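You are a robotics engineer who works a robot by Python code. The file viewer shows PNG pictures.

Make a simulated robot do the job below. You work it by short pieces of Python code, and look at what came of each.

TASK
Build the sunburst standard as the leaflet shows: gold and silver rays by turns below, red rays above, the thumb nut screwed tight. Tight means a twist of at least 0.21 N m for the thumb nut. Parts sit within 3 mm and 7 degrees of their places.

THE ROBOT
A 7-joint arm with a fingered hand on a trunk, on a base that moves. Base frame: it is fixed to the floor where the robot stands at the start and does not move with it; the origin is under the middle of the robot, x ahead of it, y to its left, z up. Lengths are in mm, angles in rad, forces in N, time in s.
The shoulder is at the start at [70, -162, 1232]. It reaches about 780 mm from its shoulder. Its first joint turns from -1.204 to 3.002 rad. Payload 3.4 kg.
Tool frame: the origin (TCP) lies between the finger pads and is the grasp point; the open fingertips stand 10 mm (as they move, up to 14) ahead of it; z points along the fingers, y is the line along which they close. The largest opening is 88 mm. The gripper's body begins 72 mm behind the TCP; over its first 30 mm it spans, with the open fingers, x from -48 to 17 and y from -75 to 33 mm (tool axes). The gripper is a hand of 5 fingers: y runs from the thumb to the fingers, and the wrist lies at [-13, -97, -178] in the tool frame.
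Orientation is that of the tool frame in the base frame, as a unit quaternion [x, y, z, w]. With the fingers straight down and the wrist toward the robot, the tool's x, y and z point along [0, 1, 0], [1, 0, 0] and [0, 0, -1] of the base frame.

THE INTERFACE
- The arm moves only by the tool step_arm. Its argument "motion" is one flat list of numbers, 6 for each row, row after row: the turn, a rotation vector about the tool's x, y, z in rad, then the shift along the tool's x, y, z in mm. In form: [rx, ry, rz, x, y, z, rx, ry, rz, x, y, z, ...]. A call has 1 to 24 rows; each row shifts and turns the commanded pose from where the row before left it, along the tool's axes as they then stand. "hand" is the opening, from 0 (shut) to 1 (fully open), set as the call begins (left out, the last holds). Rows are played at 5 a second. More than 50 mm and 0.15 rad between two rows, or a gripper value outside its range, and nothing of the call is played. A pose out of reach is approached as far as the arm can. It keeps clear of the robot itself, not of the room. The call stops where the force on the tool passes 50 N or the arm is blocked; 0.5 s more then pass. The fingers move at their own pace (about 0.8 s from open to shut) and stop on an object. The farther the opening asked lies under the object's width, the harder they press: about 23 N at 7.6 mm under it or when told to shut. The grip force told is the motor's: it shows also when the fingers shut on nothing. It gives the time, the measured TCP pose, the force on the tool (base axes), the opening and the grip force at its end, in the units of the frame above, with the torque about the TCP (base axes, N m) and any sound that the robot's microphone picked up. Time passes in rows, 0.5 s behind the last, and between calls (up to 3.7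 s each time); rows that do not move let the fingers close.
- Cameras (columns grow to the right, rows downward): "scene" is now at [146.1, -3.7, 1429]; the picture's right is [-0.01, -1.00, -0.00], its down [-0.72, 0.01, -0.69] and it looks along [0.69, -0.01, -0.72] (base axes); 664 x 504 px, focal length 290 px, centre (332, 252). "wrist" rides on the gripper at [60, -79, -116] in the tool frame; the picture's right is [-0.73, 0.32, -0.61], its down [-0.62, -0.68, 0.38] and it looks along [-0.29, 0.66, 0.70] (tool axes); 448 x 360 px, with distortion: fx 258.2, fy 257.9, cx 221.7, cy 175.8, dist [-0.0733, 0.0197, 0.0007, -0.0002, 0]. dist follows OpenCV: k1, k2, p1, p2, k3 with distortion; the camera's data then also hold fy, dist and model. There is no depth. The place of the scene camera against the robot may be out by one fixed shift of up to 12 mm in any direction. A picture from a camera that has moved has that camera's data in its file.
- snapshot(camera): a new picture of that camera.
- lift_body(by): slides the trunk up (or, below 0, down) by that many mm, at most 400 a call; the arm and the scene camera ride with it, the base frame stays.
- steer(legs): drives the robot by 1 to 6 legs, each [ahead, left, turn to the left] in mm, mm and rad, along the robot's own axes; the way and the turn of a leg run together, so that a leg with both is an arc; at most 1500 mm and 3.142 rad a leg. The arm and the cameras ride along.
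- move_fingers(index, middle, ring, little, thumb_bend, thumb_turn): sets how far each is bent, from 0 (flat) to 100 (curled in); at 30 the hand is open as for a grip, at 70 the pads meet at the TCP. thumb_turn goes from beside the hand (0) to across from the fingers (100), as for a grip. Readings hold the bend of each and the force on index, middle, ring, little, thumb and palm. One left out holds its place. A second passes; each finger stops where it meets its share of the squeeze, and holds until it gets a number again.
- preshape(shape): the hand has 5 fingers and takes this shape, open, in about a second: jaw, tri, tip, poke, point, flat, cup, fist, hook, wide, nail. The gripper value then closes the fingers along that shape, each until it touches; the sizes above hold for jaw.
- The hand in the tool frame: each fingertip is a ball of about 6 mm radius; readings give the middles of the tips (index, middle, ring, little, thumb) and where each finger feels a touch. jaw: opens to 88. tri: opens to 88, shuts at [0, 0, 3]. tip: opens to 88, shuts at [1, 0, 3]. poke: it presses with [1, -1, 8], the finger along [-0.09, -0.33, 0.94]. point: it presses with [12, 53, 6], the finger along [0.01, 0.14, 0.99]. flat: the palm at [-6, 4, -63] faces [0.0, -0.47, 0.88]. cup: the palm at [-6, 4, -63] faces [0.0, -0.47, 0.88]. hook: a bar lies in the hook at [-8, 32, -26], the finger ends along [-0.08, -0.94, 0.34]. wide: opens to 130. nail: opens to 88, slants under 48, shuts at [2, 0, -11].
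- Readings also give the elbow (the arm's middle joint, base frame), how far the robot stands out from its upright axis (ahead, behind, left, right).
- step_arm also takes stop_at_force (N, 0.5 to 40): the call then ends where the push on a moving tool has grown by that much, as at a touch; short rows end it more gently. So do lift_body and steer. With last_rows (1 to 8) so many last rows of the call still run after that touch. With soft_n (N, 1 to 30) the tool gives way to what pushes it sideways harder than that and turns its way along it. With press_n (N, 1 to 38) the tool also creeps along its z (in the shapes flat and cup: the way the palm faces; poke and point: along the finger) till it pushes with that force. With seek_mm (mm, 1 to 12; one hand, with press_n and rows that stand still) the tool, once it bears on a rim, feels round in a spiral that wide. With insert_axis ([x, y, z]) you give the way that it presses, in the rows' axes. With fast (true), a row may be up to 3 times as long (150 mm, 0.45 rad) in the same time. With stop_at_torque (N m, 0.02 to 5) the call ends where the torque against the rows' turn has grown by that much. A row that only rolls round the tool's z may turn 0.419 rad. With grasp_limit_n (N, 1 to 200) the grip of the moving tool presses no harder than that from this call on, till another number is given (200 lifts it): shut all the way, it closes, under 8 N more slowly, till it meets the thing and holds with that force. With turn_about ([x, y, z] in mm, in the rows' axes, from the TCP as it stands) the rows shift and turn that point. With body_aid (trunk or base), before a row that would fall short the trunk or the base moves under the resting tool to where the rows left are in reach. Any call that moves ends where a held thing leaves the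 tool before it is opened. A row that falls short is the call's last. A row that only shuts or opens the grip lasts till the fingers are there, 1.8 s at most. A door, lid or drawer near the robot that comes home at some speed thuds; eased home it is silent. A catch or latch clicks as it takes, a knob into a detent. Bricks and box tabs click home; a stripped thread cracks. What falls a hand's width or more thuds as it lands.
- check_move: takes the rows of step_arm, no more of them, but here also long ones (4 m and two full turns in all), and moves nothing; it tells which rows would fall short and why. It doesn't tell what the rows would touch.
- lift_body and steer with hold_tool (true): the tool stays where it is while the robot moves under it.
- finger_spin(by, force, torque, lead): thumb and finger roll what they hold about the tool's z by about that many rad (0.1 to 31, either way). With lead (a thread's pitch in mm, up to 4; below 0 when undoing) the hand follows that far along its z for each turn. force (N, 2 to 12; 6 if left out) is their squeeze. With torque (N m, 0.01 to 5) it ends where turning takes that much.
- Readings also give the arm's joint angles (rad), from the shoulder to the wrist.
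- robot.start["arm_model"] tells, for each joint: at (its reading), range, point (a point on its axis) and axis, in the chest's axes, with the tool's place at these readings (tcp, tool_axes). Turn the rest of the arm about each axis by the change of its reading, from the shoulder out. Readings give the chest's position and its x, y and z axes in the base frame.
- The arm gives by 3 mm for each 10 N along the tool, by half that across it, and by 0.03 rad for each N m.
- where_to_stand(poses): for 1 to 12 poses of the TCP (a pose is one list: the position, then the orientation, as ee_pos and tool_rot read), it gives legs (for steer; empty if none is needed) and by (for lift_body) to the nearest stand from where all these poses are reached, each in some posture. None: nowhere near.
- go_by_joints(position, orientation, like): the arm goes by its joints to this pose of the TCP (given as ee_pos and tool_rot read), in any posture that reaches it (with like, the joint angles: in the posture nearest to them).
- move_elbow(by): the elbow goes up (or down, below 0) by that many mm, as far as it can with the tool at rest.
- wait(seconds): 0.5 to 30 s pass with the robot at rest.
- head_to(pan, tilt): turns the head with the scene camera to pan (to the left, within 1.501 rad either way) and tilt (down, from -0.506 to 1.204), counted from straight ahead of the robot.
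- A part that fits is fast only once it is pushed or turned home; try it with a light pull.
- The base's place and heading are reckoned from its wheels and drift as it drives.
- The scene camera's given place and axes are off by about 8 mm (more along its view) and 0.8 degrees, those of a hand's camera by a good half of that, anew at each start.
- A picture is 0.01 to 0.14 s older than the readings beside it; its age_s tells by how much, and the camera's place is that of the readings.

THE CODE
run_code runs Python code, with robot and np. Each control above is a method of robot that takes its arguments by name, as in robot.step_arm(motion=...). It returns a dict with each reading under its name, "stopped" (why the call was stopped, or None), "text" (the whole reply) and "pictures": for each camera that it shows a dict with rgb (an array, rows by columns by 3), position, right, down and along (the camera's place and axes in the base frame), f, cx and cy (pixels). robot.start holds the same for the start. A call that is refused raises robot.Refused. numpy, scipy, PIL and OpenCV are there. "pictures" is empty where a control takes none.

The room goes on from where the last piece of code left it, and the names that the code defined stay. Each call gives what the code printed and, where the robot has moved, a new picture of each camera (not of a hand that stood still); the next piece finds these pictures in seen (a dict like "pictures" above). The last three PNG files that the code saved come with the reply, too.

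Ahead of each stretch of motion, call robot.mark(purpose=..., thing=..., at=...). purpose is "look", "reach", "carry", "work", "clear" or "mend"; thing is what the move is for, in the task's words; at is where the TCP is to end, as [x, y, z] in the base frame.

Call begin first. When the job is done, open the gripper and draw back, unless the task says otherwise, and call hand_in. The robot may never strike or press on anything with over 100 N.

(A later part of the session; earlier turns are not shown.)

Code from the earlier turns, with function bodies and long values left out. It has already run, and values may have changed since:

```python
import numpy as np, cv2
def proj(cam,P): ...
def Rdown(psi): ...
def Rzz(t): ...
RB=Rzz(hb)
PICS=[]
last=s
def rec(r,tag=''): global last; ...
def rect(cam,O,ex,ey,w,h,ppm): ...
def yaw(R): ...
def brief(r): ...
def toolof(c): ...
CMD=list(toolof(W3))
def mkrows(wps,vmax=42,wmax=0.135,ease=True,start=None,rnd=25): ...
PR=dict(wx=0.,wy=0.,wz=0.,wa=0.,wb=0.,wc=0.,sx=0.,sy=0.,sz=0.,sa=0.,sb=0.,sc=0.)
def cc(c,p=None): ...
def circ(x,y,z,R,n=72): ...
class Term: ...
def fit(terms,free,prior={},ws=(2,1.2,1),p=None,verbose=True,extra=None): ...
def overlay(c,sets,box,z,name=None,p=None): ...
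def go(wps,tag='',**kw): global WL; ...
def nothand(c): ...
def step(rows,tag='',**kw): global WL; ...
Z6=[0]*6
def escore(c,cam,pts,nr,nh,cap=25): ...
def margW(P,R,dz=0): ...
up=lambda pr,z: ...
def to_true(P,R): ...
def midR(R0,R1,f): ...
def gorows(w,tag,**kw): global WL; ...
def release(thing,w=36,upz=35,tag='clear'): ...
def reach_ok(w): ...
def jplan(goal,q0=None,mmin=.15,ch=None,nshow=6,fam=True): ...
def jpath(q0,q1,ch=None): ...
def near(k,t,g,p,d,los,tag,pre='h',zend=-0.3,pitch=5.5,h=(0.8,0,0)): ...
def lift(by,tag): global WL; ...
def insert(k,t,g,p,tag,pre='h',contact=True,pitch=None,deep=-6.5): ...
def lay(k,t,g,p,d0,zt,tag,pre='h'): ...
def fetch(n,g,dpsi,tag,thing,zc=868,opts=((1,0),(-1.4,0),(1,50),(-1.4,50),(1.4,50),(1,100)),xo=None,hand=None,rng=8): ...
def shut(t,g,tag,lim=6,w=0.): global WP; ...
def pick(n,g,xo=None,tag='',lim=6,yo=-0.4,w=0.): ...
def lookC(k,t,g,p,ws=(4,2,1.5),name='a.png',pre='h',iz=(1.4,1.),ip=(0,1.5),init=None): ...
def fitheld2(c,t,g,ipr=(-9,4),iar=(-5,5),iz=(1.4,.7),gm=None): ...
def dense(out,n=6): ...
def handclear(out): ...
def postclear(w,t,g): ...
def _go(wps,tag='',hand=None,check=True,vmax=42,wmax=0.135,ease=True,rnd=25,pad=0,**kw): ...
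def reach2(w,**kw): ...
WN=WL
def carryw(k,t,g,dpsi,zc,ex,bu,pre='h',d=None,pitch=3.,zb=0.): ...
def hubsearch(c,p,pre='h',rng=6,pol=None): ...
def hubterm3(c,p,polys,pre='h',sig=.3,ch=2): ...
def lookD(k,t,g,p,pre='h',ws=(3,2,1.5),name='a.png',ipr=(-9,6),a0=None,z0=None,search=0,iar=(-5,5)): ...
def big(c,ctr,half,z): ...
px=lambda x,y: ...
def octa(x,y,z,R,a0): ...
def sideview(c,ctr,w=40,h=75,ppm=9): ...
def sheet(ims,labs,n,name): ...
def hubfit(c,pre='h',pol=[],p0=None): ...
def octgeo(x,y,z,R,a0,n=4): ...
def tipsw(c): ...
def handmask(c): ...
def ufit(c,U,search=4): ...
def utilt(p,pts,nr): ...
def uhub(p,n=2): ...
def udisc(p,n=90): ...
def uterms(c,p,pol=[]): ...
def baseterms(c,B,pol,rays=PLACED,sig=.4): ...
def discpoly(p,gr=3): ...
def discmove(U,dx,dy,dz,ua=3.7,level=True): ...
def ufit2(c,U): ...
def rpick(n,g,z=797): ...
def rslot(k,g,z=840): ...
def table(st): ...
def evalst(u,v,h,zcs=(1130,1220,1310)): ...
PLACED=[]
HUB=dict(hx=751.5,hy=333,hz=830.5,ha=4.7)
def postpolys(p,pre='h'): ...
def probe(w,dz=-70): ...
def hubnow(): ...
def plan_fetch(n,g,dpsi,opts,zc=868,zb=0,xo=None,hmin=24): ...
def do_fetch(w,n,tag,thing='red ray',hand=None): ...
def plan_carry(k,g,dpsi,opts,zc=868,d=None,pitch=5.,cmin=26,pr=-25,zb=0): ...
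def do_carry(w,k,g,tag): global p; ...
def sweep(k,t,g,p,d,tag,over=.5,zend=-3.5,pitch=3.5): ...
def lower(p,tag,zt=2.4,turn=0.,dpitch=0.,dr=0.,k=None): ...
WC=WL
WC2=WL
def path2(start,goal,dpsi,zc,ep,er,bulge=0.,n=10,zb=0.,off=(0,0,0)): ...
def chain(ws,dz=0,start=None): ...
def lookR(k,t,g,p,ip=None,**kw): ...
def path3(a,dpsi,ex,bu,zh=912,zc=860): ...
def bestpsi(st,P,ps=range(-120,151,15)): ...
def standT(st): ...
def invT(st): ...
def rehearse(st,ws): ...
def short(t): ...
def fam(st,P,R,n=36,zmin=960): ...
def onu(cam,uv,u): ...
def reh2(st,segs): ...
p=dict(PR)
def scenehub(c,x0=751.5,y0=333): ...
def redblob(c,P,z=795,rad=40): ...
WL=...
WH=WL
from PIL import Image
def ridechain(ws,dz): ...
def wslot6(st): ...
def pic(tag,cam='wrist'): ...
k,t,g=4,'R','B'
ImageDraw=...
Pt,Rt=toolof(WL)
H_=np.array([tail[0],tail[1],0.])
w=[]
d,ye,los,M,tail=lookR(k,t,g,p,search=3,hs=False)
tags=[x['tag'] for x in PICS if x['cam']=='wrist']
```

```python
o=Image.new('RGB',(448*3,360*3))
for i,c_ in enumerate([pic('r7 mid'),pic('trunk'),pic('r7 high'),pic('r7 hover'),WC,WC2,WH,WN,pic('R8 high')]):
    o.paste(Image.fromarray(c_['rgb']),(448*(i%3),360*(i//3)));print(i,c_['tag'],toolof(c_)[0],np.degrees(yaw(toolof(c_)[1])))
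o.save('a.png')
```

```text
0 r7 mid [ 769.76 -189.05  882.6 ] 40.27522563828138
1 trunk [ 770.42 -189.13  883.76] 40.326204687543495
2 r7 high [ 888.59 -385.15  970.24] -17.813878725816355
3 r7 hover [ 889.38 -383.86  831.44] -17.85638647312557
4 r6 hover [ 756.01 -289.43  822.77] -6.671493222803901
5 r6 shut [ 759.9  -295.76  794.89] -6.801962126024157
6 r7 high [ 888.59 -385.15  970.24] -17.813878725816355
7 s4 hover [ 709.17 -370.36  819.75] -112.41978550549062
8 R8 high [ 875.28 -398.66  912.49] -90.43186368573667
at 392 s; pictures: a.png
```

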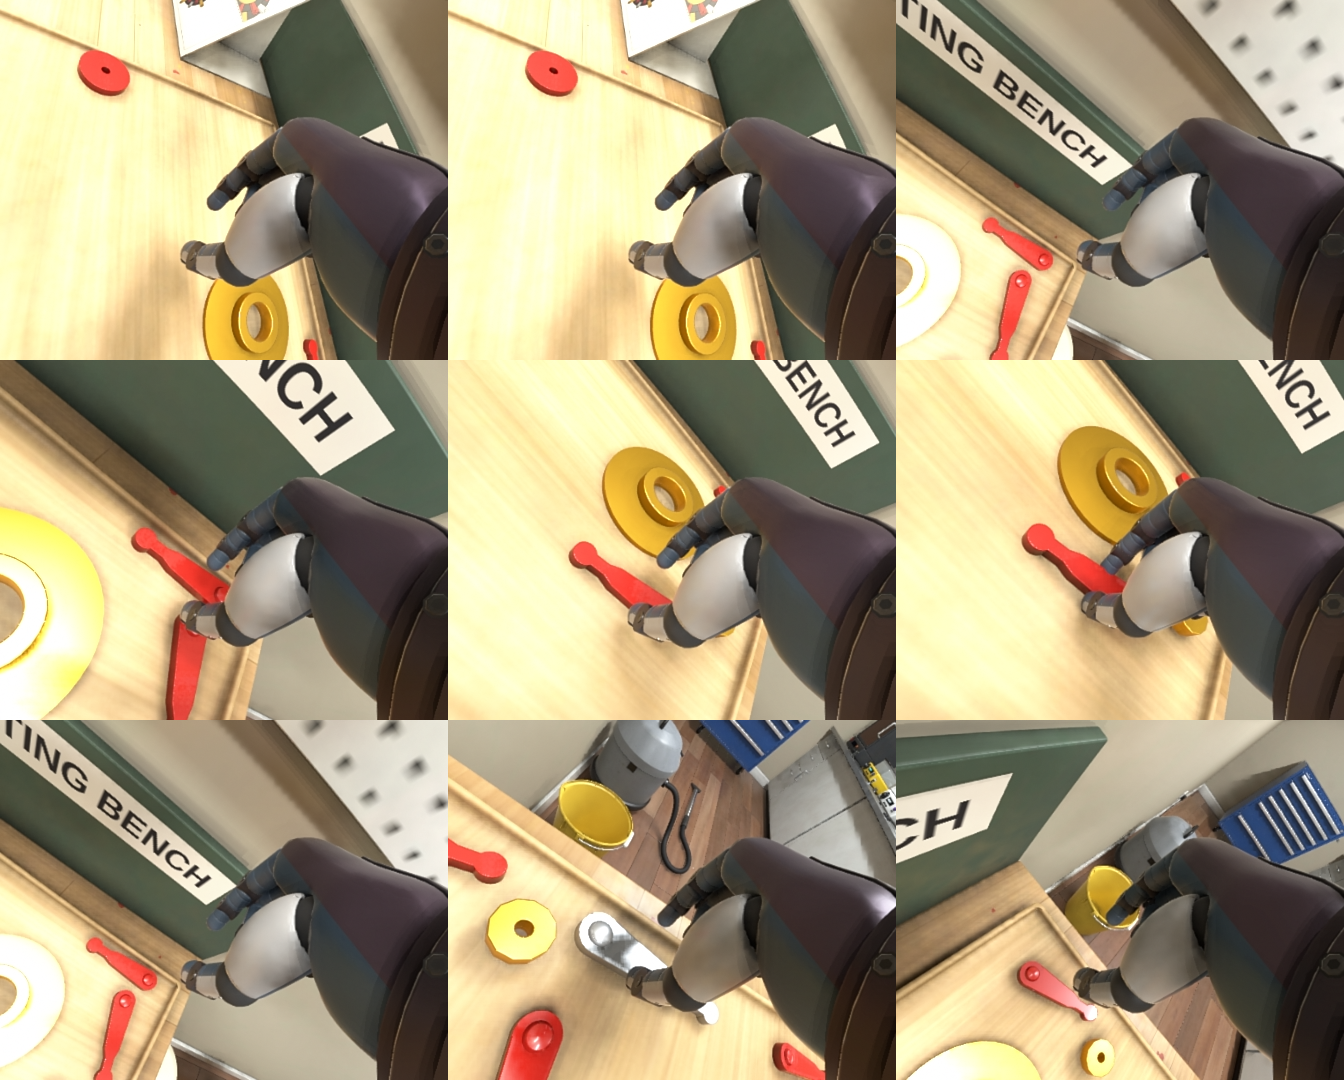

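```python
PR.update(Cx=850.,Cy=-300.,Cz=786.,CR=55.,Cth=5.,Cr=24.,Ch=15.,Cb=16.)
def coverrings(p,pre=''):
    x,y,z=p['Cx'+pre],p['Cy'+pre],p['Cz'+pre]
    return [(circ(x,y,z,p['CR'],120)[0],(0,255,255)),(circ(x,y,z+p['Cth'],p['CR'],120)[0],(0,0,255)),(circ(x,y,z+p['Cth'],p['Cr'],60)[0],(0,255,255)),(circ(x,y,z+p['Ch'],p['Cr'],60)[0],(0,0,255)),(circ(x,y,z+p['Ch'],p['Cb'],50)[0],(255,0,0)),(circ(x,y,z,p['Cb'],50)[0],(255,0,255))]
def ovl(c,rings,ctr,half,z,name):
    u,v=proj(cc(c),ctr)[0].astype(int);H,W=c['rgb'].shape[:2];u=min(max(u,half),W-half);v=min(max(v,half),H-half)
    overlay(c,rings,(u-half,v-half,u+half,v+half),z,name)
for c_,n_ in ((pic('trunk'),'a.png'),(WC,'b.png'),(pic('r7 hover'),'c.png')):
    ovl(c_,coverrings(PR),[850,-300,792],70 if n_!='c.png' else 110,7 if n_!='c.png' else 4,n_)
```

```text
at 392 s; pictures: a.png, b.png, c.png
```

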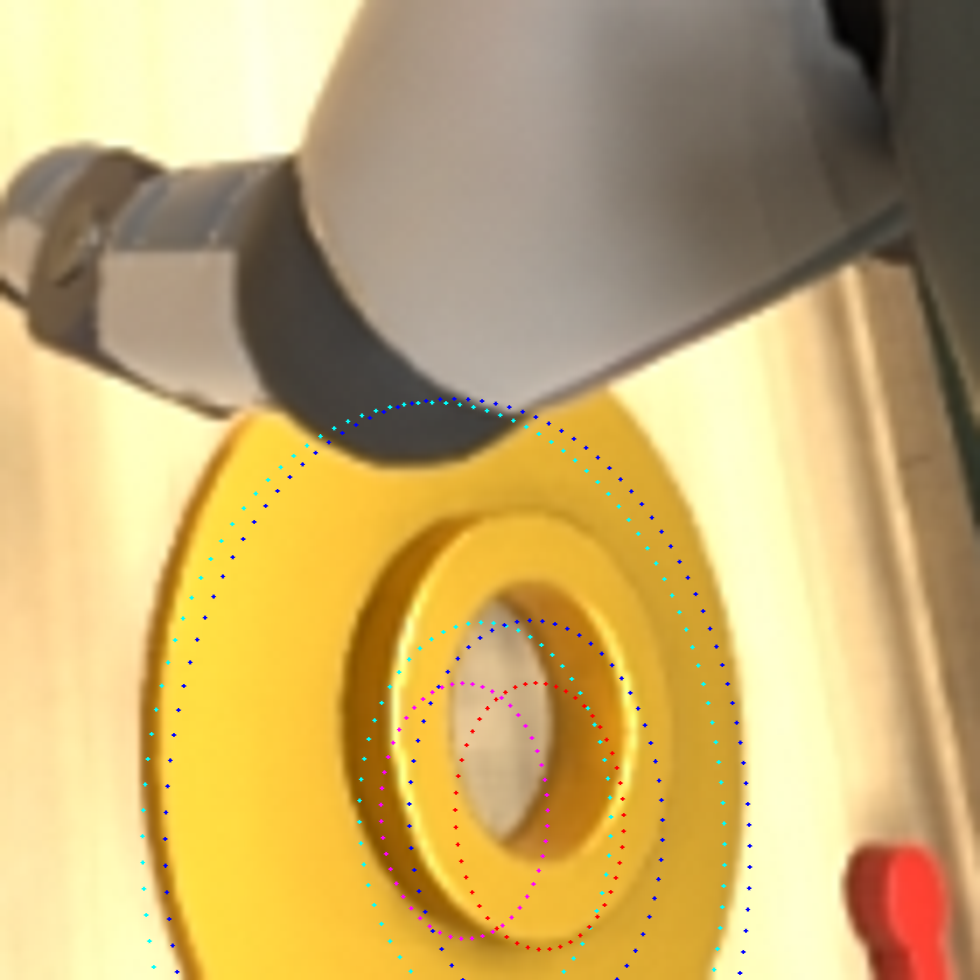

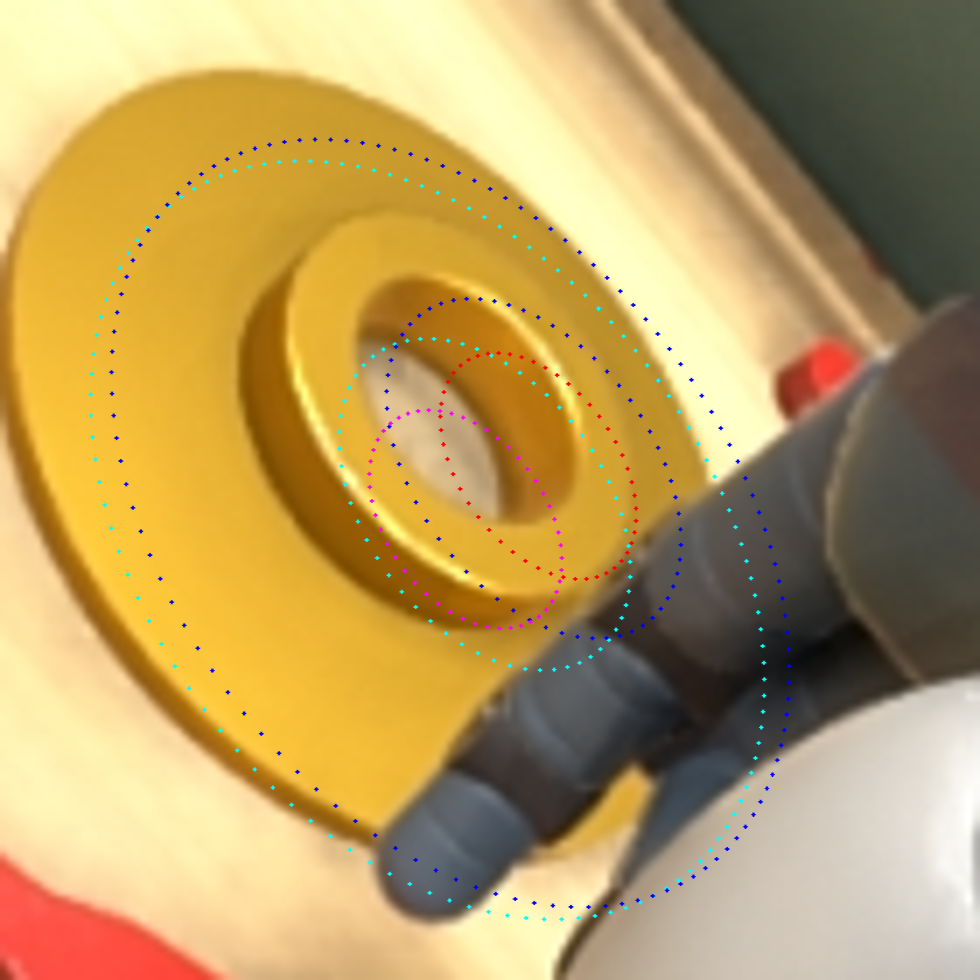

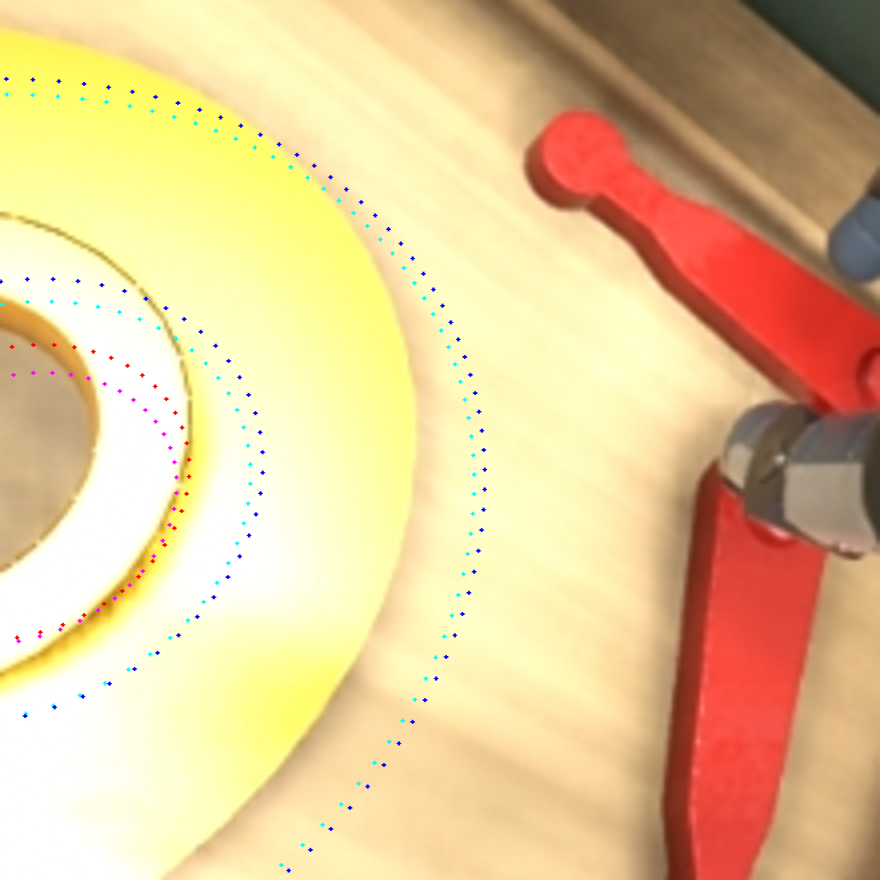

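```python
def ringterm(c,geo,side,name,gmin=8,sig=.4,extra=None,thr=.15,p=None):
    """side: +1 only parts whose outward normal faces the camera, -1 the far parts, 0 all"""
    p=p or PR;cam=cc(c);pts,nr=geo(p);v=cam['position']-pts;f=(v*nr).sum(1)/np.linalg.norm(v,axis=1)
    m=np.ones(len(pts),bool) if side==0 else (side*f>thr)
    if m.sum()<3:return []
    nh=nothand(c) if c['cam']=='wrist' else (lambda e:True)
    return [Term(c,lambda p,cam:tuple(a[m] for a in geo(p)),c['rgb'].astype(float),gmin,lambda i,o,e:nh(e)&(extra(e) if extra else True),sig=sig,name=name)]
def coverterms(c,s=''):
    G=lambda dz,R,n:(lambda p:circ(p['Cx'+s],p['Cy'+s],p['Cz'+s]+(p[dz] if dz else 0),p[R],n))
    return ringterm(c,G('Cth','CR',100),-1,'top',thr=0)+ringterm(c,G(None,'CR',100),1,'bot')+ringterm(c,G('Cth','Cr',50),1,'foot',thr=.3)+ringterm(c,G('Ch','Cb',40),0,'bore')
cs={'1':pic('trunk'),'2':WC,'3':WC2,'4':pic('r7 hover')}
PR.update(Cth=3.5,Cr=25.5,Cb=16.2,Ch=14.5,CR=55.5)
T=[]
for s,c_ in cs.items():
    cam=cc(c_);nh=nothand(c_);best=(-1,)
    for dx in np.arange(-8,12,1.):
        for dy in np.arange(0,22,1.):
            a1=circ(850+dx,-300+dy,789,55.5,80);a2=circ(850+dx,-300+dy,800.5,16.2,40)
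            sc=escore(c_,cam,np.vstack([a1[0],a2[0]]),np.vstack([a1[1],a2[1]]),nh)
            if sc>best[0]:best=(sc,850+dx,-300+dy)
    print(s,best);PR.update({'Cx'+s:best[1],'Cy'+s:best[2],'Cz'+s:786.});T+=coverterms(c_,s)
fr=[a+s for s in cs for a in ('Cx','Cy','Cz')]+['CR','Cth','Cr','Ch','Cb']
fit(T,fr,{**{'Cz'+s:(786,1.2) for s in cs}},ws=(3,2,1.5,1.2),verbose=2)
ovl(cs['1'],coverrings(PR,'1'),[852,-288,792],70,7,'a.png');ovl(cs['3'],coverrings(PR,'3'),[852,-288,792],70,7,'b.png');ovl(cs['4'],coverrings(PR,'4'),[852,-288,792],110,4,'c.png')
```

```text
1 (np.float64(20.134266108629898), np.float64(856.0), np.float64(-290.0))
2 (np.float64(20.600067691980037), np.float64(852.0), np.float64(-287.0))
3 (np.float64(20.438422917799297), np.float64(850.0), np.float64(-288.0))
4 (np.float64(14.36271757098913), np.float64(853.0), np.float64(-289.0))
Cx1=854.87(0.66) Cy1=-289.44(0.34) Cz1=785.98(0.79) Cx2=850.19(0.62) Cy2=-287.25(0.23) Cz2=786.28(0.58) Cx3=849.77(0.61) Cy3=-288.51(0.21) Cz3=785.04(0.49) Cx4=851.73(0.12) Cy4=-288.13(0.11) Cz4=786.51(0.64) CR=55.79(0.24) Cth=5.12(0.23) Cr=26.95(0.13) Ch=15.44(0.18) Cb=17.17(0.08)
   top trunk n24 0.17 | bot trunk n18 0.09 | foot trunk n16 0.10 | bore trunk n40 0.36 | top r6 hover n38 0.11 | bot r6 hover n25 0.10 | foot r6 hover n16 0.08 | bore r6 hover n40 0.49 | top r6 shut n39 0.18 | bot r6 shut n24 0.11 | foot r6 shut n16 0.12 | bore r6 shut n40 0.40 | top r7 hover n41 0.16 | bore r7 hover n13 0.09
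at 392 s; pictures: a.png, b.png, c.png
```

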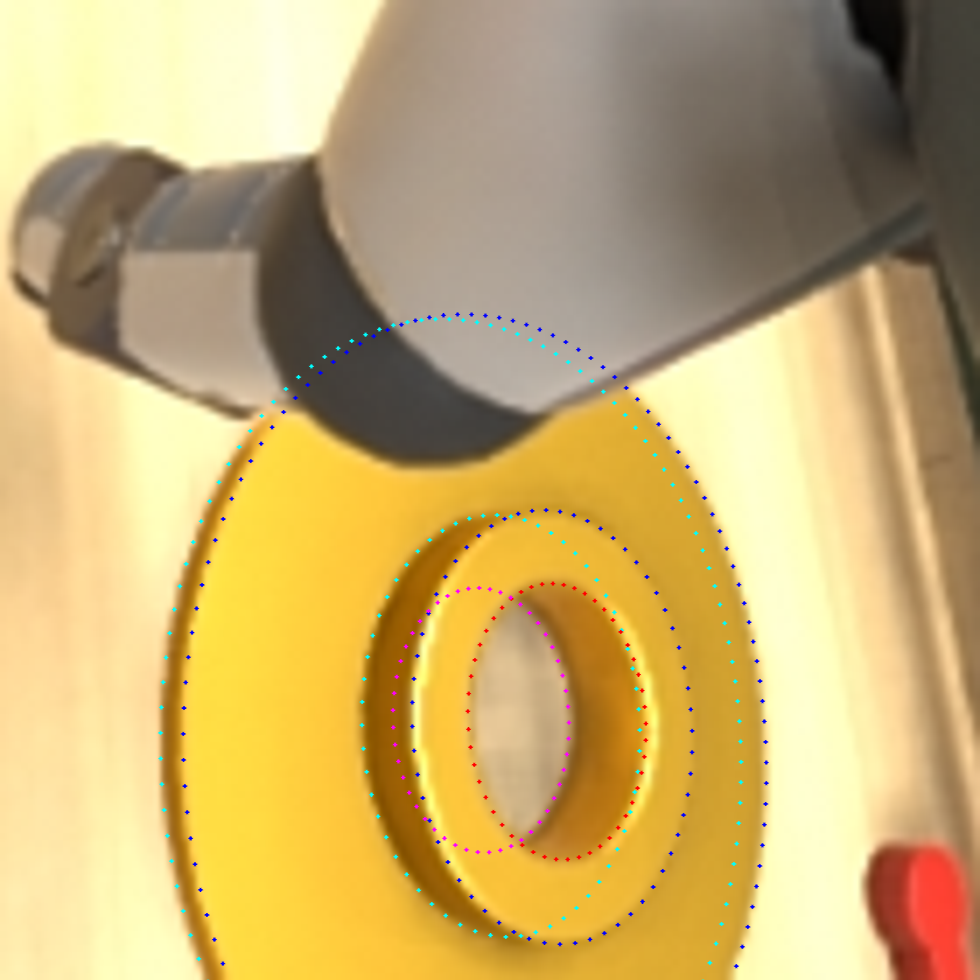

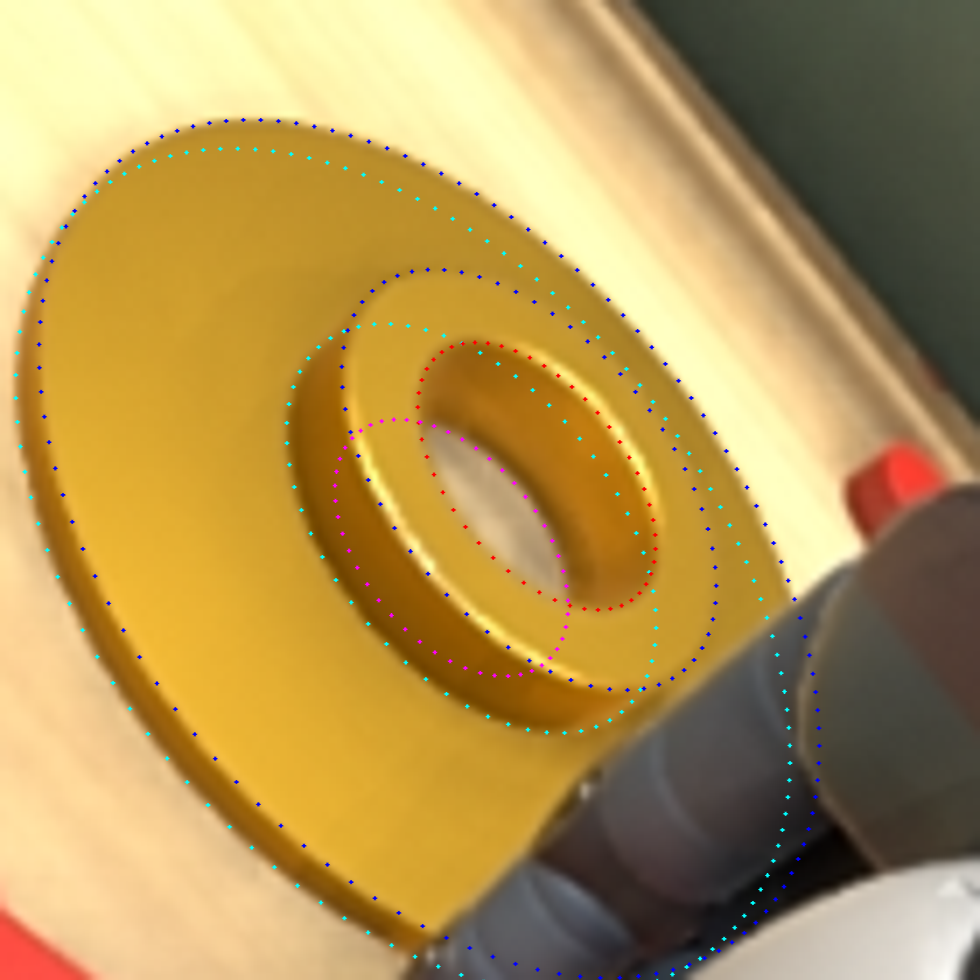

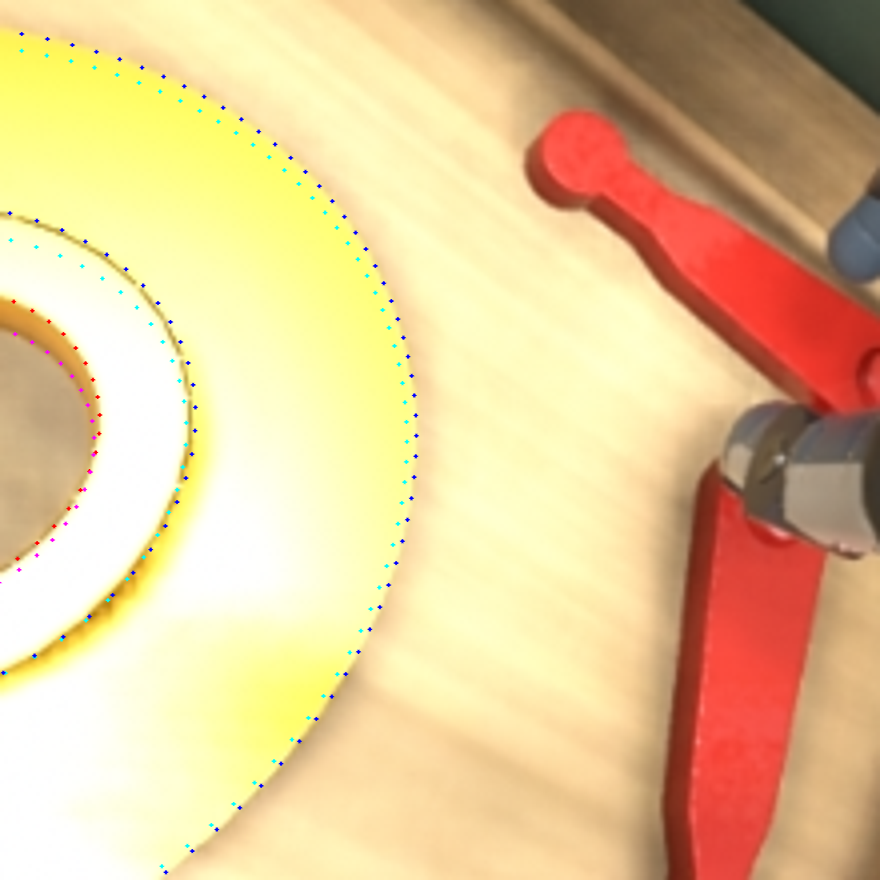

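```python
PR.update(Cx=852.5,Cy=-288.7,Cz=786.)
def hubfit(c_,x=755,y=332):
    p_=dict(PR);p_.update(hx=x,hy=y,hz=830.8,ha=4.3);pol=postpolys(p_);hubsearch(c_,p_,'h',4,pol)
    fit([hubterm3(c_,p_,postpolys(p_),'h',ch=1)],['hx','hy','ha','hz'],{'hz':(830.8,2)},p=p_,ws=(3,2,1.2),verbose=False);return p_
ims=[]
for tg in ('R7 lay','R7 clear','R8 clear','R7 over'):
    c_=pic(tg);p_=hubfit(c_,755.5,332)
    cam=cc(c_);v=np.array([p_['hx'],p_['hy'],0])-cam['position']*[1,1,0];v/=np.linalg.norm(v);ex=np.cross(v,[0,0,1.])
    im=rect(cam,np.array([p_['hx'],p_['hy'],p_['hz']+50])-20*ex,ex,np.array([0,0,-1.]),40,55,9);im=im if isinstance(im,Image.Image) else Image.fromarray(im)
    dr=ImageDraw.Draw(im)
    for z in range(0,50,5):dr.line([0,(50-z)*9,25,(50-z)*9],fill=(0,255,0));dr.text((27,(50-z)*9-5),str(z),fill=(0,160,0))
    for x in (-4,0,4):dr.line([180+9*x,0,180+9*x,30],fill=(0,0,255))
    ims.append(im);print(tg,p_['hx'],p_['hy'],p_['hz'])
o=Image.new('RGB',(360*4,495))
for i,im in enumerate(ims):o.paste(im,(360*i,0))
o.save('a.png')
```

```text
hub search [24.1 -1.9  1.6]
R7 lay 754.0714556300494 333.5374378525459 830.2099108635587
hub search [24.2 -1.2 -1.2]
R7 clear 754.141640410856 330.99530996627334 831.1662336065971
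hub search [22.2 -0.5 -0.5]
R8 clear 755.7496170990207 331.87002165622664 830.8847481736684
hub search [22.9 -1.2  0.2]
R7 over 753.8967101935057 332.2005887009576 831.8987363479283
at 392 s; pictures: a.png
```

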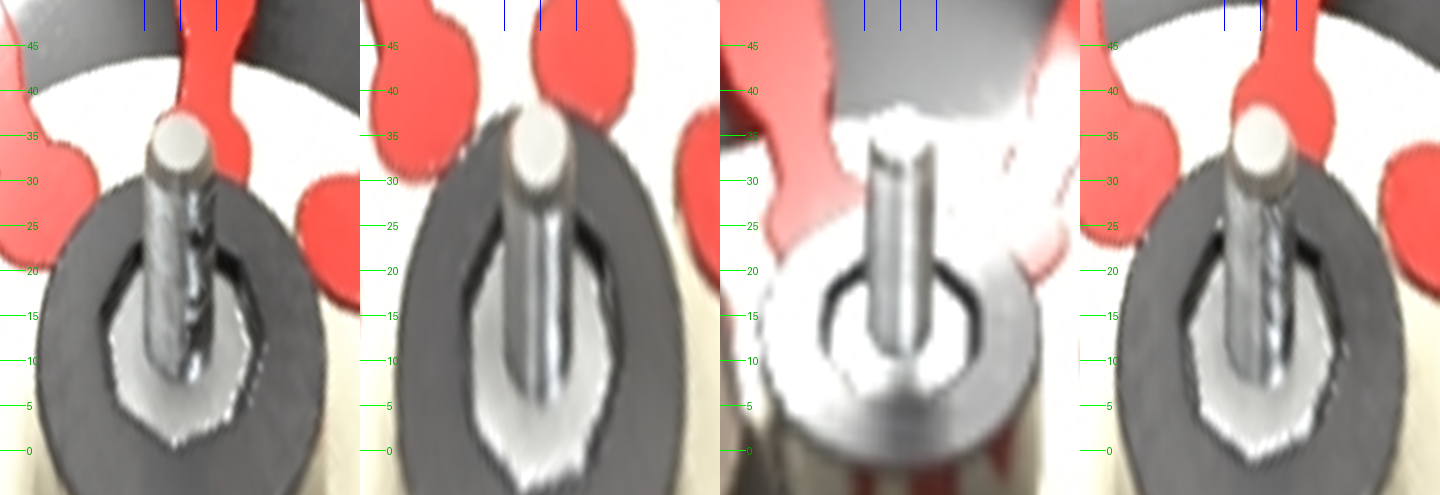

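```python
for x in PICS:
    if x['cam']=='wrist' and ('disc' in x['tag'] or x['tag'].startswith('u')):print(x['tag'],x.get('fingertips'),toolof(x)[0].round(1))
for nm,P in (('cover',[852.5,-288.7,802]),('post',[755,332,846]),('post hi',[755,332,888]),('washer',[779,-10,796]),('nut',[787,-373,797]),('postnut',[755,332,868])):
    print(nm,[(ps,round(float(margW(np.array(P,float),Rdown(np.radians(ps)),0)),2)) for ps in (-45,-30,-15,0,15,30,45,60,75,90,105,120)])
```

```text
disc hover [[7.4, 33.8, 3.8], [-6.9, 33.1, 3.2], [-21.4, -6.5, -46.0], [-31.2, -7.8, -50.6], [0.1, -32.8, 3.0]] [ 898.4 -128.9  849.7]
disc down [[7.3, 27.6, 2.9], [-6.9, 27.0, 3.1], [-20.6, -6.1, -46.7], [-31.0, -6.6, -52.5], [0.4, -28.8, 1.8]] [ 901.7 -129.2  811.2]
disc shut [[6.9, 17.7, 2.1], [-6.8, 18.5, 3.2], [-21.0, -4.8, -54.0], [-29.9, -6.9, -57.8], [1.4, -20.0, 2.5]] [ 901.8 -131.6  810.4]
disc over [[6.9, 17.7, 2.1], [-6.8, 18.5, 3.2], [-21.6, -3.6, -54.6], [-30.7, -3.7, -59.0], [0.5, -19.0, 1.5]] [749.9 334.2 905.8]
disc stud [[6.9, 17.7, 2.1], [-6.8, 18.5, 3.2], [-21.6, -3.6, -54.6], [-30.7, -3.7, -59.0], [0.5, -19.0, 1.5]] [751.8 331.1 899.3]
disc stud [[6.9, 17.7, 2.1], [-8.3, 18.3, 3.2], [-21.6, -3.6, -54.6], [-30.7, -3.7, -59.0], [0.5, -19.0, 1.5]] [750.2 331.  871.4]
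disc stud [[6.9, 17.7, 2.1], [-8.3, 18.3, 3.2], [-21.6, -3.6, -54.6], [-30.7, -3.7, -59.0], [0.5, -19.0, 1.5]] [750.2 331.  871.4]
disc seat [[8.2, 18.9, 2.9], [-8.3, 18.3, 3.2], [-21.6, -3.6, -54.6], [-30.7, -3.7, -59.0], [-0.1, -19.3, 2.1]] [750.2 332.8 841.1]
disc press [[8.2, 17.5, 3.3], [-7.7, 17.6, 3.6], [-21.6, -3.6, -54.6], [-30.7, -3.7, -59.0], [-0.1, -19.3, 2.1]] [750.4 331.  841.1]
disc open [[8.6, 26.8, 3.3], [-6.1, 27.1, 2.9], [-21.0, -5.8, -47.4], [-30.1, -7.6, -52.1], [-0.2, -28.0, 2.3]] [750.2 330.7 848.2]
disc clear [[8.6, 26.8, 3.3], [-6.1, 27.1, 2.9], [-21.0, -5.8, -47.4], [-30.1, -7.6, -52.1], [-0.2, -28.0, 2.3]] [751.3 331.7 909.3]
cover [(-45, 0.45), (-30, 0.44), (-15, 0.9), (0, 0.92), (15, 0.91), (30, 0.96), (45, 0.78), (60, 0.38), (75, -0.01), (90, 0.0), (105, 0.0), (120, 0.0)]
post [(-45, 0.0), (-30, 0.0), (-15, 0.0), (0, 0.0), (15, 0.42), (30, 0.55), (45, 0.65), (60, 0.76), (75, 0.6), (90, 0.3), (105, 0.0), (120, 0.0)]
post hi [(-45, 0.0), (-30, 0.0), (-15, 0.0), (0, 0.15), (15, 0.4), (30, 0.49), (45, 0.6), (60, 0.7), (75, 0.74), (90, 0.46), (105, 0.09), (120, 0.0)]
washer [(-45, 0.11), (-30, 0.14), (-15, 0.21), (0, 0.34), (15, 0.49), (30, 0.66), (45, 0.72), (60, 0.82), (75, 0.93), (90, 0.81), (105, 0.65), (120, 0.46)]
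nut [(-45, 0.74), (-30, 0.8), (-15, 0.78), (0, 0.78), (15, 0.81), (30, 0.86), (45, 0.68), (60, 0.4), (75, 0.04), (90, 0.0), (105, 0.0), (120, 0.0)]
postnut [(-45, 0.0), (-30, 0.0), (-15, 0.0), (0, 0.15), (15, 0.42), (30, 0.52), (45, 0.62), (60, 0.73), (75, 0.7), (90, 0.39), (105, 0.02), (120, 0.0)]
at 392 s; pictures: none, as the robot has not moved
```

```python
def glide(goal,dpsi=0.,zf=None,n=8,ex=1.,bulge=0.,start=None):
    P0,R0=start or CMD;P1,R1=goal;y0=yaw(R0);y1=yaw(R1);y1+=2*np.pi*round((y0+dpsi-y1)/(2*np.pi));w=[]
    for f in np.linspace(0,1,n+1)[1:-1]:
        fp=f**ex if ex>0 else 1-(1-f)**(-ex);P=P0+(P1-P0)*fp+RB[:,0]*bulge*np.sin(np.pi*f)
        if zf:P[2]=zf(f)
        w.append((P,Rdown(y0+(y1-y0)*f)))
    return w+[goal]
CMD[:]=toolof(WL)
goal=(np.array([852.5,-288.7,828.]),Rdown(np.radians(35)))
w=glide(goal,-1.,zf=lambda f:np.interp(f,[0,.45,.875,1],[883,878,848,828]))
print(reach2(w+[up(goal,-28)]),[round(float(margW(P,R,0)),2) for P,R in w],handclear(mkrows(w,48,.149)[1]))
if reach2(w+[up(goal,-28)])[1].startswith('every'):
    robot.mark(purpose='reach',thing='gold cover',at=[852.5,-288.7,802.])
    r=rec(robot.preshape(shape='tri'),'tri');brief(r)
    r=go(w,'cover hover',vmax=48,wmax=.149,hand=68/88)
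def fitcover(c,rng=7,name='a.png',z=(786,1.0)):
    cam=cc(c);nh=nothand(c);best=(-1,);x0,y0,z0=PR['Cx'],PR['Cy'],PR['Cz']
    for dx in np.arange(-rng,rng+.1,1.):
        for dy in np.arange(-rng,rng+.1,1.):
            a1=circ(x0+dx,y0+dy,z0+3,PR['CR'],80);a2=circ(x0+dx,y0+dy,z0+PR['Ch'],PR['Cb'],40)
            sc=escore(c,cam,np.vstack([a1[0],a2[0]]),np.vstack([a1[1],a2[1]]),nh)
            if sc>best[0]:best=(sc,x0+dx,y0+dy)
    PR.update(Cx=best[1],Cy=best[2]);fit(coverterms(c),['Cx','Cy','Cz'],{'Cz':z},ws=(3,2,1.2))
    P,R=toolof(c);print('cover in tool',R.T@(np.array([PR['Cx'],PR['Cy'],PR['Cz']])-P))
    ovl(c,coverrings(PR),[PR['Cx'],PR['Cy'],PR['Cz']+5],130,4,name)
fitcover(WL)
```

```text
(16, 'every row is in reach') [0.76, 0.72, 0.62, 0.61, 0.67, 0.79, 0.81, 0.91] 66
t 392.8 stop None pos [659.8, 328.9, 882.1] psi_b 109.2 F [-0.2, 0.2, 0.3] M [-0.01, 0.02, 0.0] w 78.4 ff 0.0 fingers [0.0, 0.0, 0.1, 0.0, 0.1, 0.1] 
  q [1.599, 0.405, -2.03, 1.34, 1.752, -0.497, -0.068] chest z 1170.0 
t 397.0 stop None pos [852.7, -287.3, 831.6] psi_b 50.3 F [0.3, -0.4, -0.6] M [0.01, 0.01, 0.0] w 69.0 ff 0.1 fingers [0.0, 0.0, 0.1, 0.0, 0.0, 0.0] 
  q [1.744, 1.71, -2.334, 1.258, 2.32, -0.452, -0.855] chest z 1169.5 
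  true [ 853.83 -287.52  831.69] err [1.33 1.18 3.69] rot mrad [ 0.94 -9.35  2.82] tips [6.9, 40.0, 3.7] [-0.2, -40.0, 2.8]
Cx=854.06(0.08) Cy=-290.12(0.05) Cz=785.77(0.12)
   top cover hover n51 0.15 | bot cover hover n10 2.06 | foot cover hover n9 0.59 | bore cover hover n37 0.41
cover in tool [-2.05 -1.69 45.92]
at 397 s; pictures: scene, wrist, a.png
```

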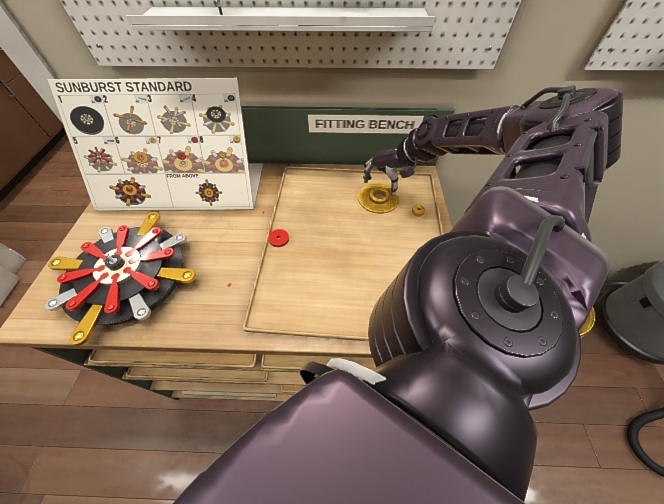

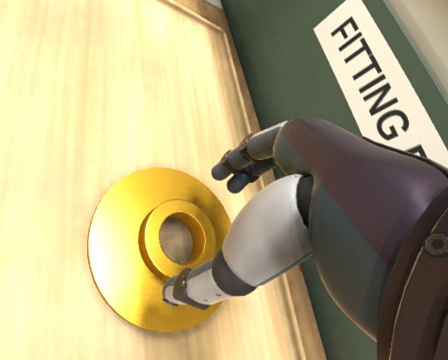

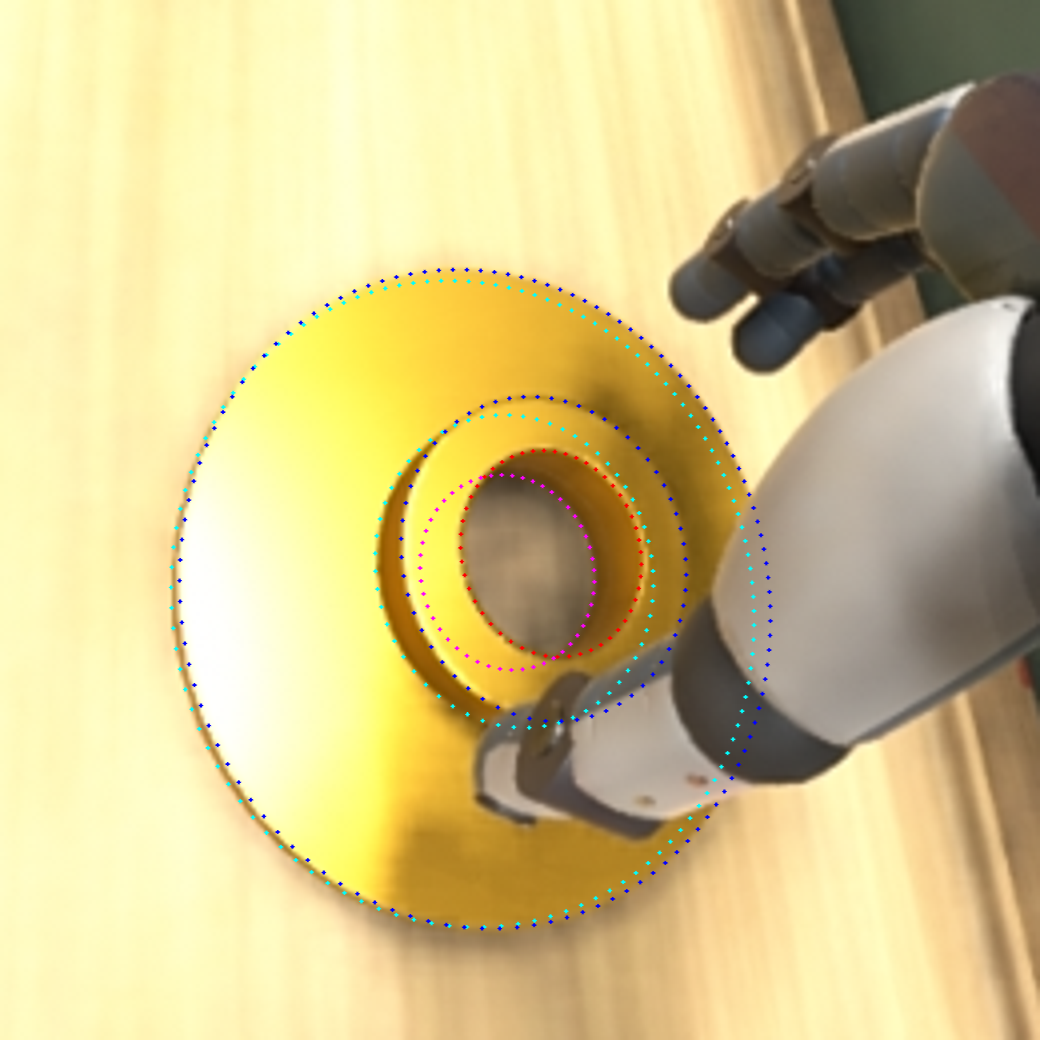

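```python
Rg=Rdown(np.radians(35));Pg=np.array([PR['Cx'],PR['Cy'],PR['Cz']+PR['Cth']+10.8])-Rg@np.array([0.2,-.3,0])
c=to_true(Pg,Rg)
r=gorows([(CMD[0]+(c[0]-CMD[0])*np.array([fx,fx,fz]),midR(CMD[1],c[1],fx)) for fx,fz in ((.6,.35),(1,.72),(1,.92),(1,1))],'cover down')
print(r.get('touch'),last['fingertips']);fitcover(WL,rng=3)
```

```text
t 398.4 stop None pos [852.6, -288.9, 801.9] psi_b 50.0 F [0.8, -0.5, 0.3] M [0.0, -0.02, -0.01] w 69.1 ff 0.1 fingers [0.1, 0.7, 0.0, 0.0, 0.1, 0.0] 
  q [1.745, 1.59, -2.576, 1.162, 2.864, -0.372, -1.255] chest z 1172.3 
  true [ 853.72 -288.69  801.41] tips [6.9, 40.0, 3.7] [-0.2, -40.0, 2.8]
  err [0.62 2.61 3.41]
[None, [-9.7, 42.2, 10.2], None, None, None] [[6.9, 40.0, 3.7], [-7.2, 41.0, 3.3], [-20.5, -6.6, -46.4], [-30.3, -6.2, -51.6], [-0.2, -40.0, 2.8]]
Cx=853.27(0.05) Cy=-290.04(0.04) Cz=786.28(0.10)
   top cover down n38 0.20 | bot cover down n16 0.12 | foot cover down n10 0.42 | bore cover down n27 0.28
cover in tool [-0.88 -1.11 15.13]
at 398 s; pictures: scene, wrist, a.png
```

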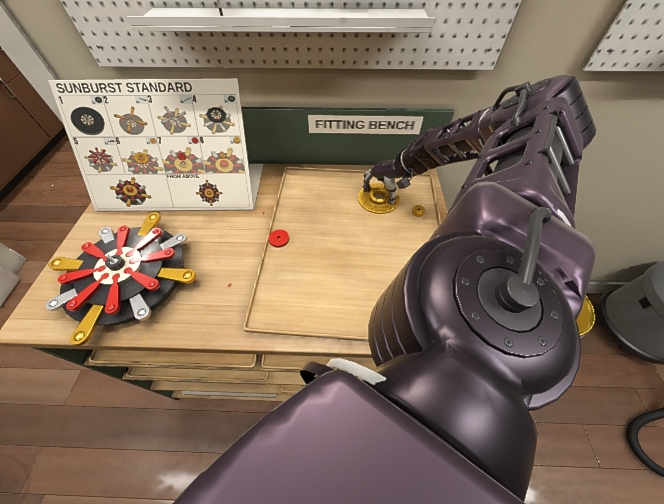

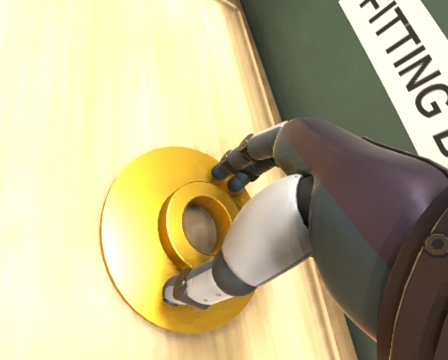

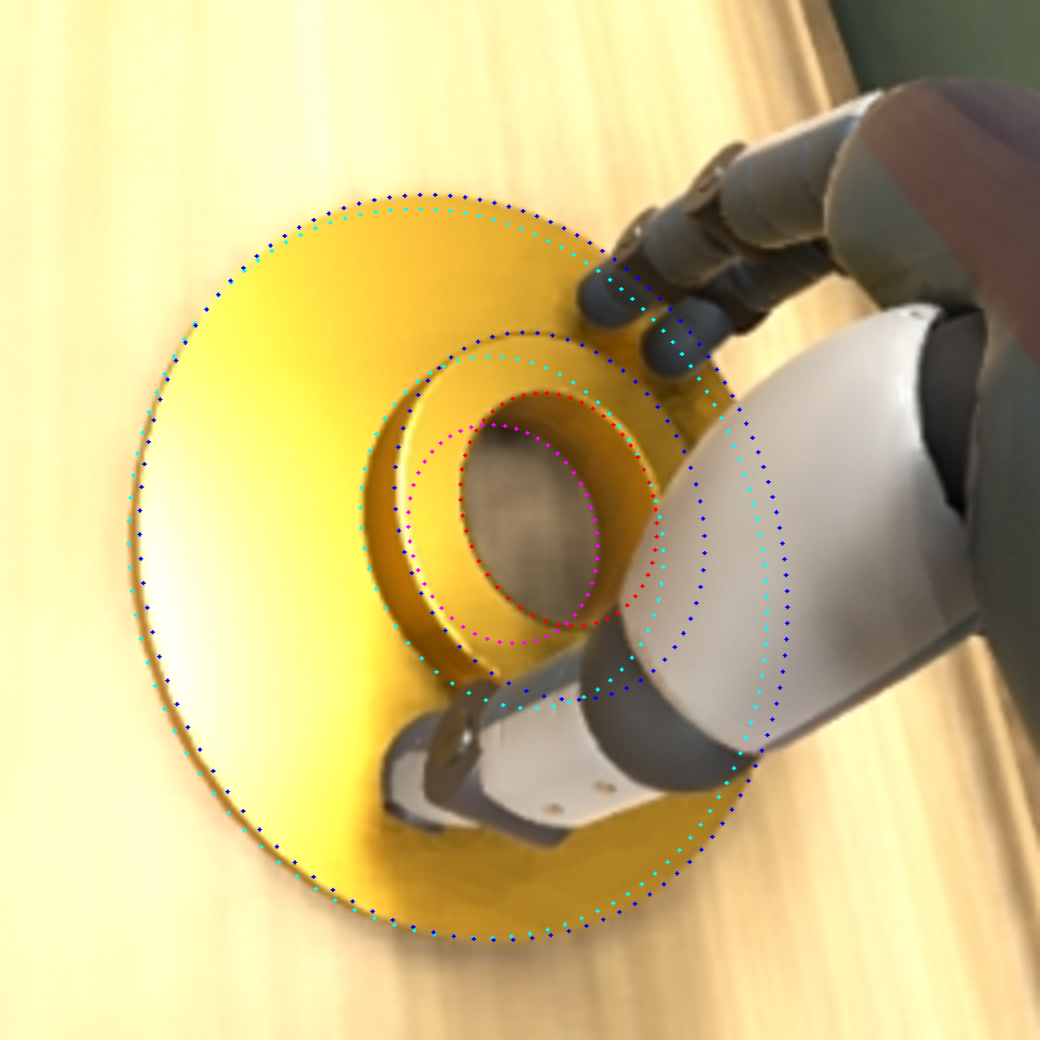

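```python
r=step([Z6]*4,'cover shut',hand=0.,grasp_limit_n=12,press_n=1.5);print(r.get('touch'),last['fingertips'],r['bend'])
CMD[:]=toolof(WL);fitcover(WL,rng=3)
print([j['range'] for j in robot.start['arm_model']['joints']] if 'joints' in robot.start['arm_model'] else robot.start['arm_model'])
```

```text
t 400.6 stop None pos [852.6, -289.0, 801.9] psi_b 49.9 F [0.6, -0.6, 0.8] M [0.01, -0.04, 0.01] w 43.8 ff 12.2 fingers [6.7, 6.8, 0.0, 0.0, 11.8, 0.0] 
  q [1.745, 1.59, -2.574, 1.162, 2.864, -0.37, -1.255] chest z 1172.2 
  true [ 853.79 -288.81  801.48] tips [8.6, 26.4, 2.8] [-0.4, -30.7, 3.3]
[[6.9, 23.0, 3.5], [-6.0, 25.3, 5.0], None, None, [-0.3, -26.8, 2.5]] [[8.6, 26.4, 2.8], [-7.3, 28.5, 3.3], [-20.9, -5.7, -51.0], [-29.9, -6.4, -57.4], [-0.4, -30.7, 3.3]] [51.0, 50.0, 99.0, 100.0, 49.0, 100.0]
Cx=852.40(0.06) Cy=-289.76(0.04) Cz=786.32(0.10)
   top cover shut n41 0.18 | bot cover shut n17 0.18 | foot cover shut n8 0.58 | bore cover shut n25 0.47
cover in tool [-0.02 -1.68 15.16]
{'at': [-0.21241, 2.55603, -0.44977, 2.14239, 0.61662, 0.00541, 1.80275], 'range': [[-1.15192, 2.96706], [-0.40143, 2.56563], [-2.56563, 2.56563], [0.03491, 2.51327], [-2.86234, 2.86234], [-1.41372, 1.41372], [-3.00197, 3.00197]], 'point': [[69.7, -92.6, 0.2], [69.7, -159.2, 0.3], [86.0, -210.3, 75.9], [147.6, -339.8, 240.3], [215.0, -359.2, 186.7], [322.0, -360.5, 45.0], [355.1, -360.6, 1.1]], 'axis': [[0.0, -1.0, 0.002], [-0.9776, 0.0004, 0.2106], [0.1755, -0.551, 0.8158], [0.5298, 0.7513, 0.3935], [0.6029, -0.0073, -0.7978], [0.7772, 0.2314, 0.5852], [0.6019, -0.002, -0.7986]], 'slides': [False, False, False, False, False, False, False], 'tcp': [418.9, -348.4, -132.8], 'tool_axes': [[0.0, 1.0, -0.0026], [1.0, 0.0, 0.0001], [0.0001, -0.0026, -1.0]]}
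at 401 s; pictures: scene, wrist, a.png
```

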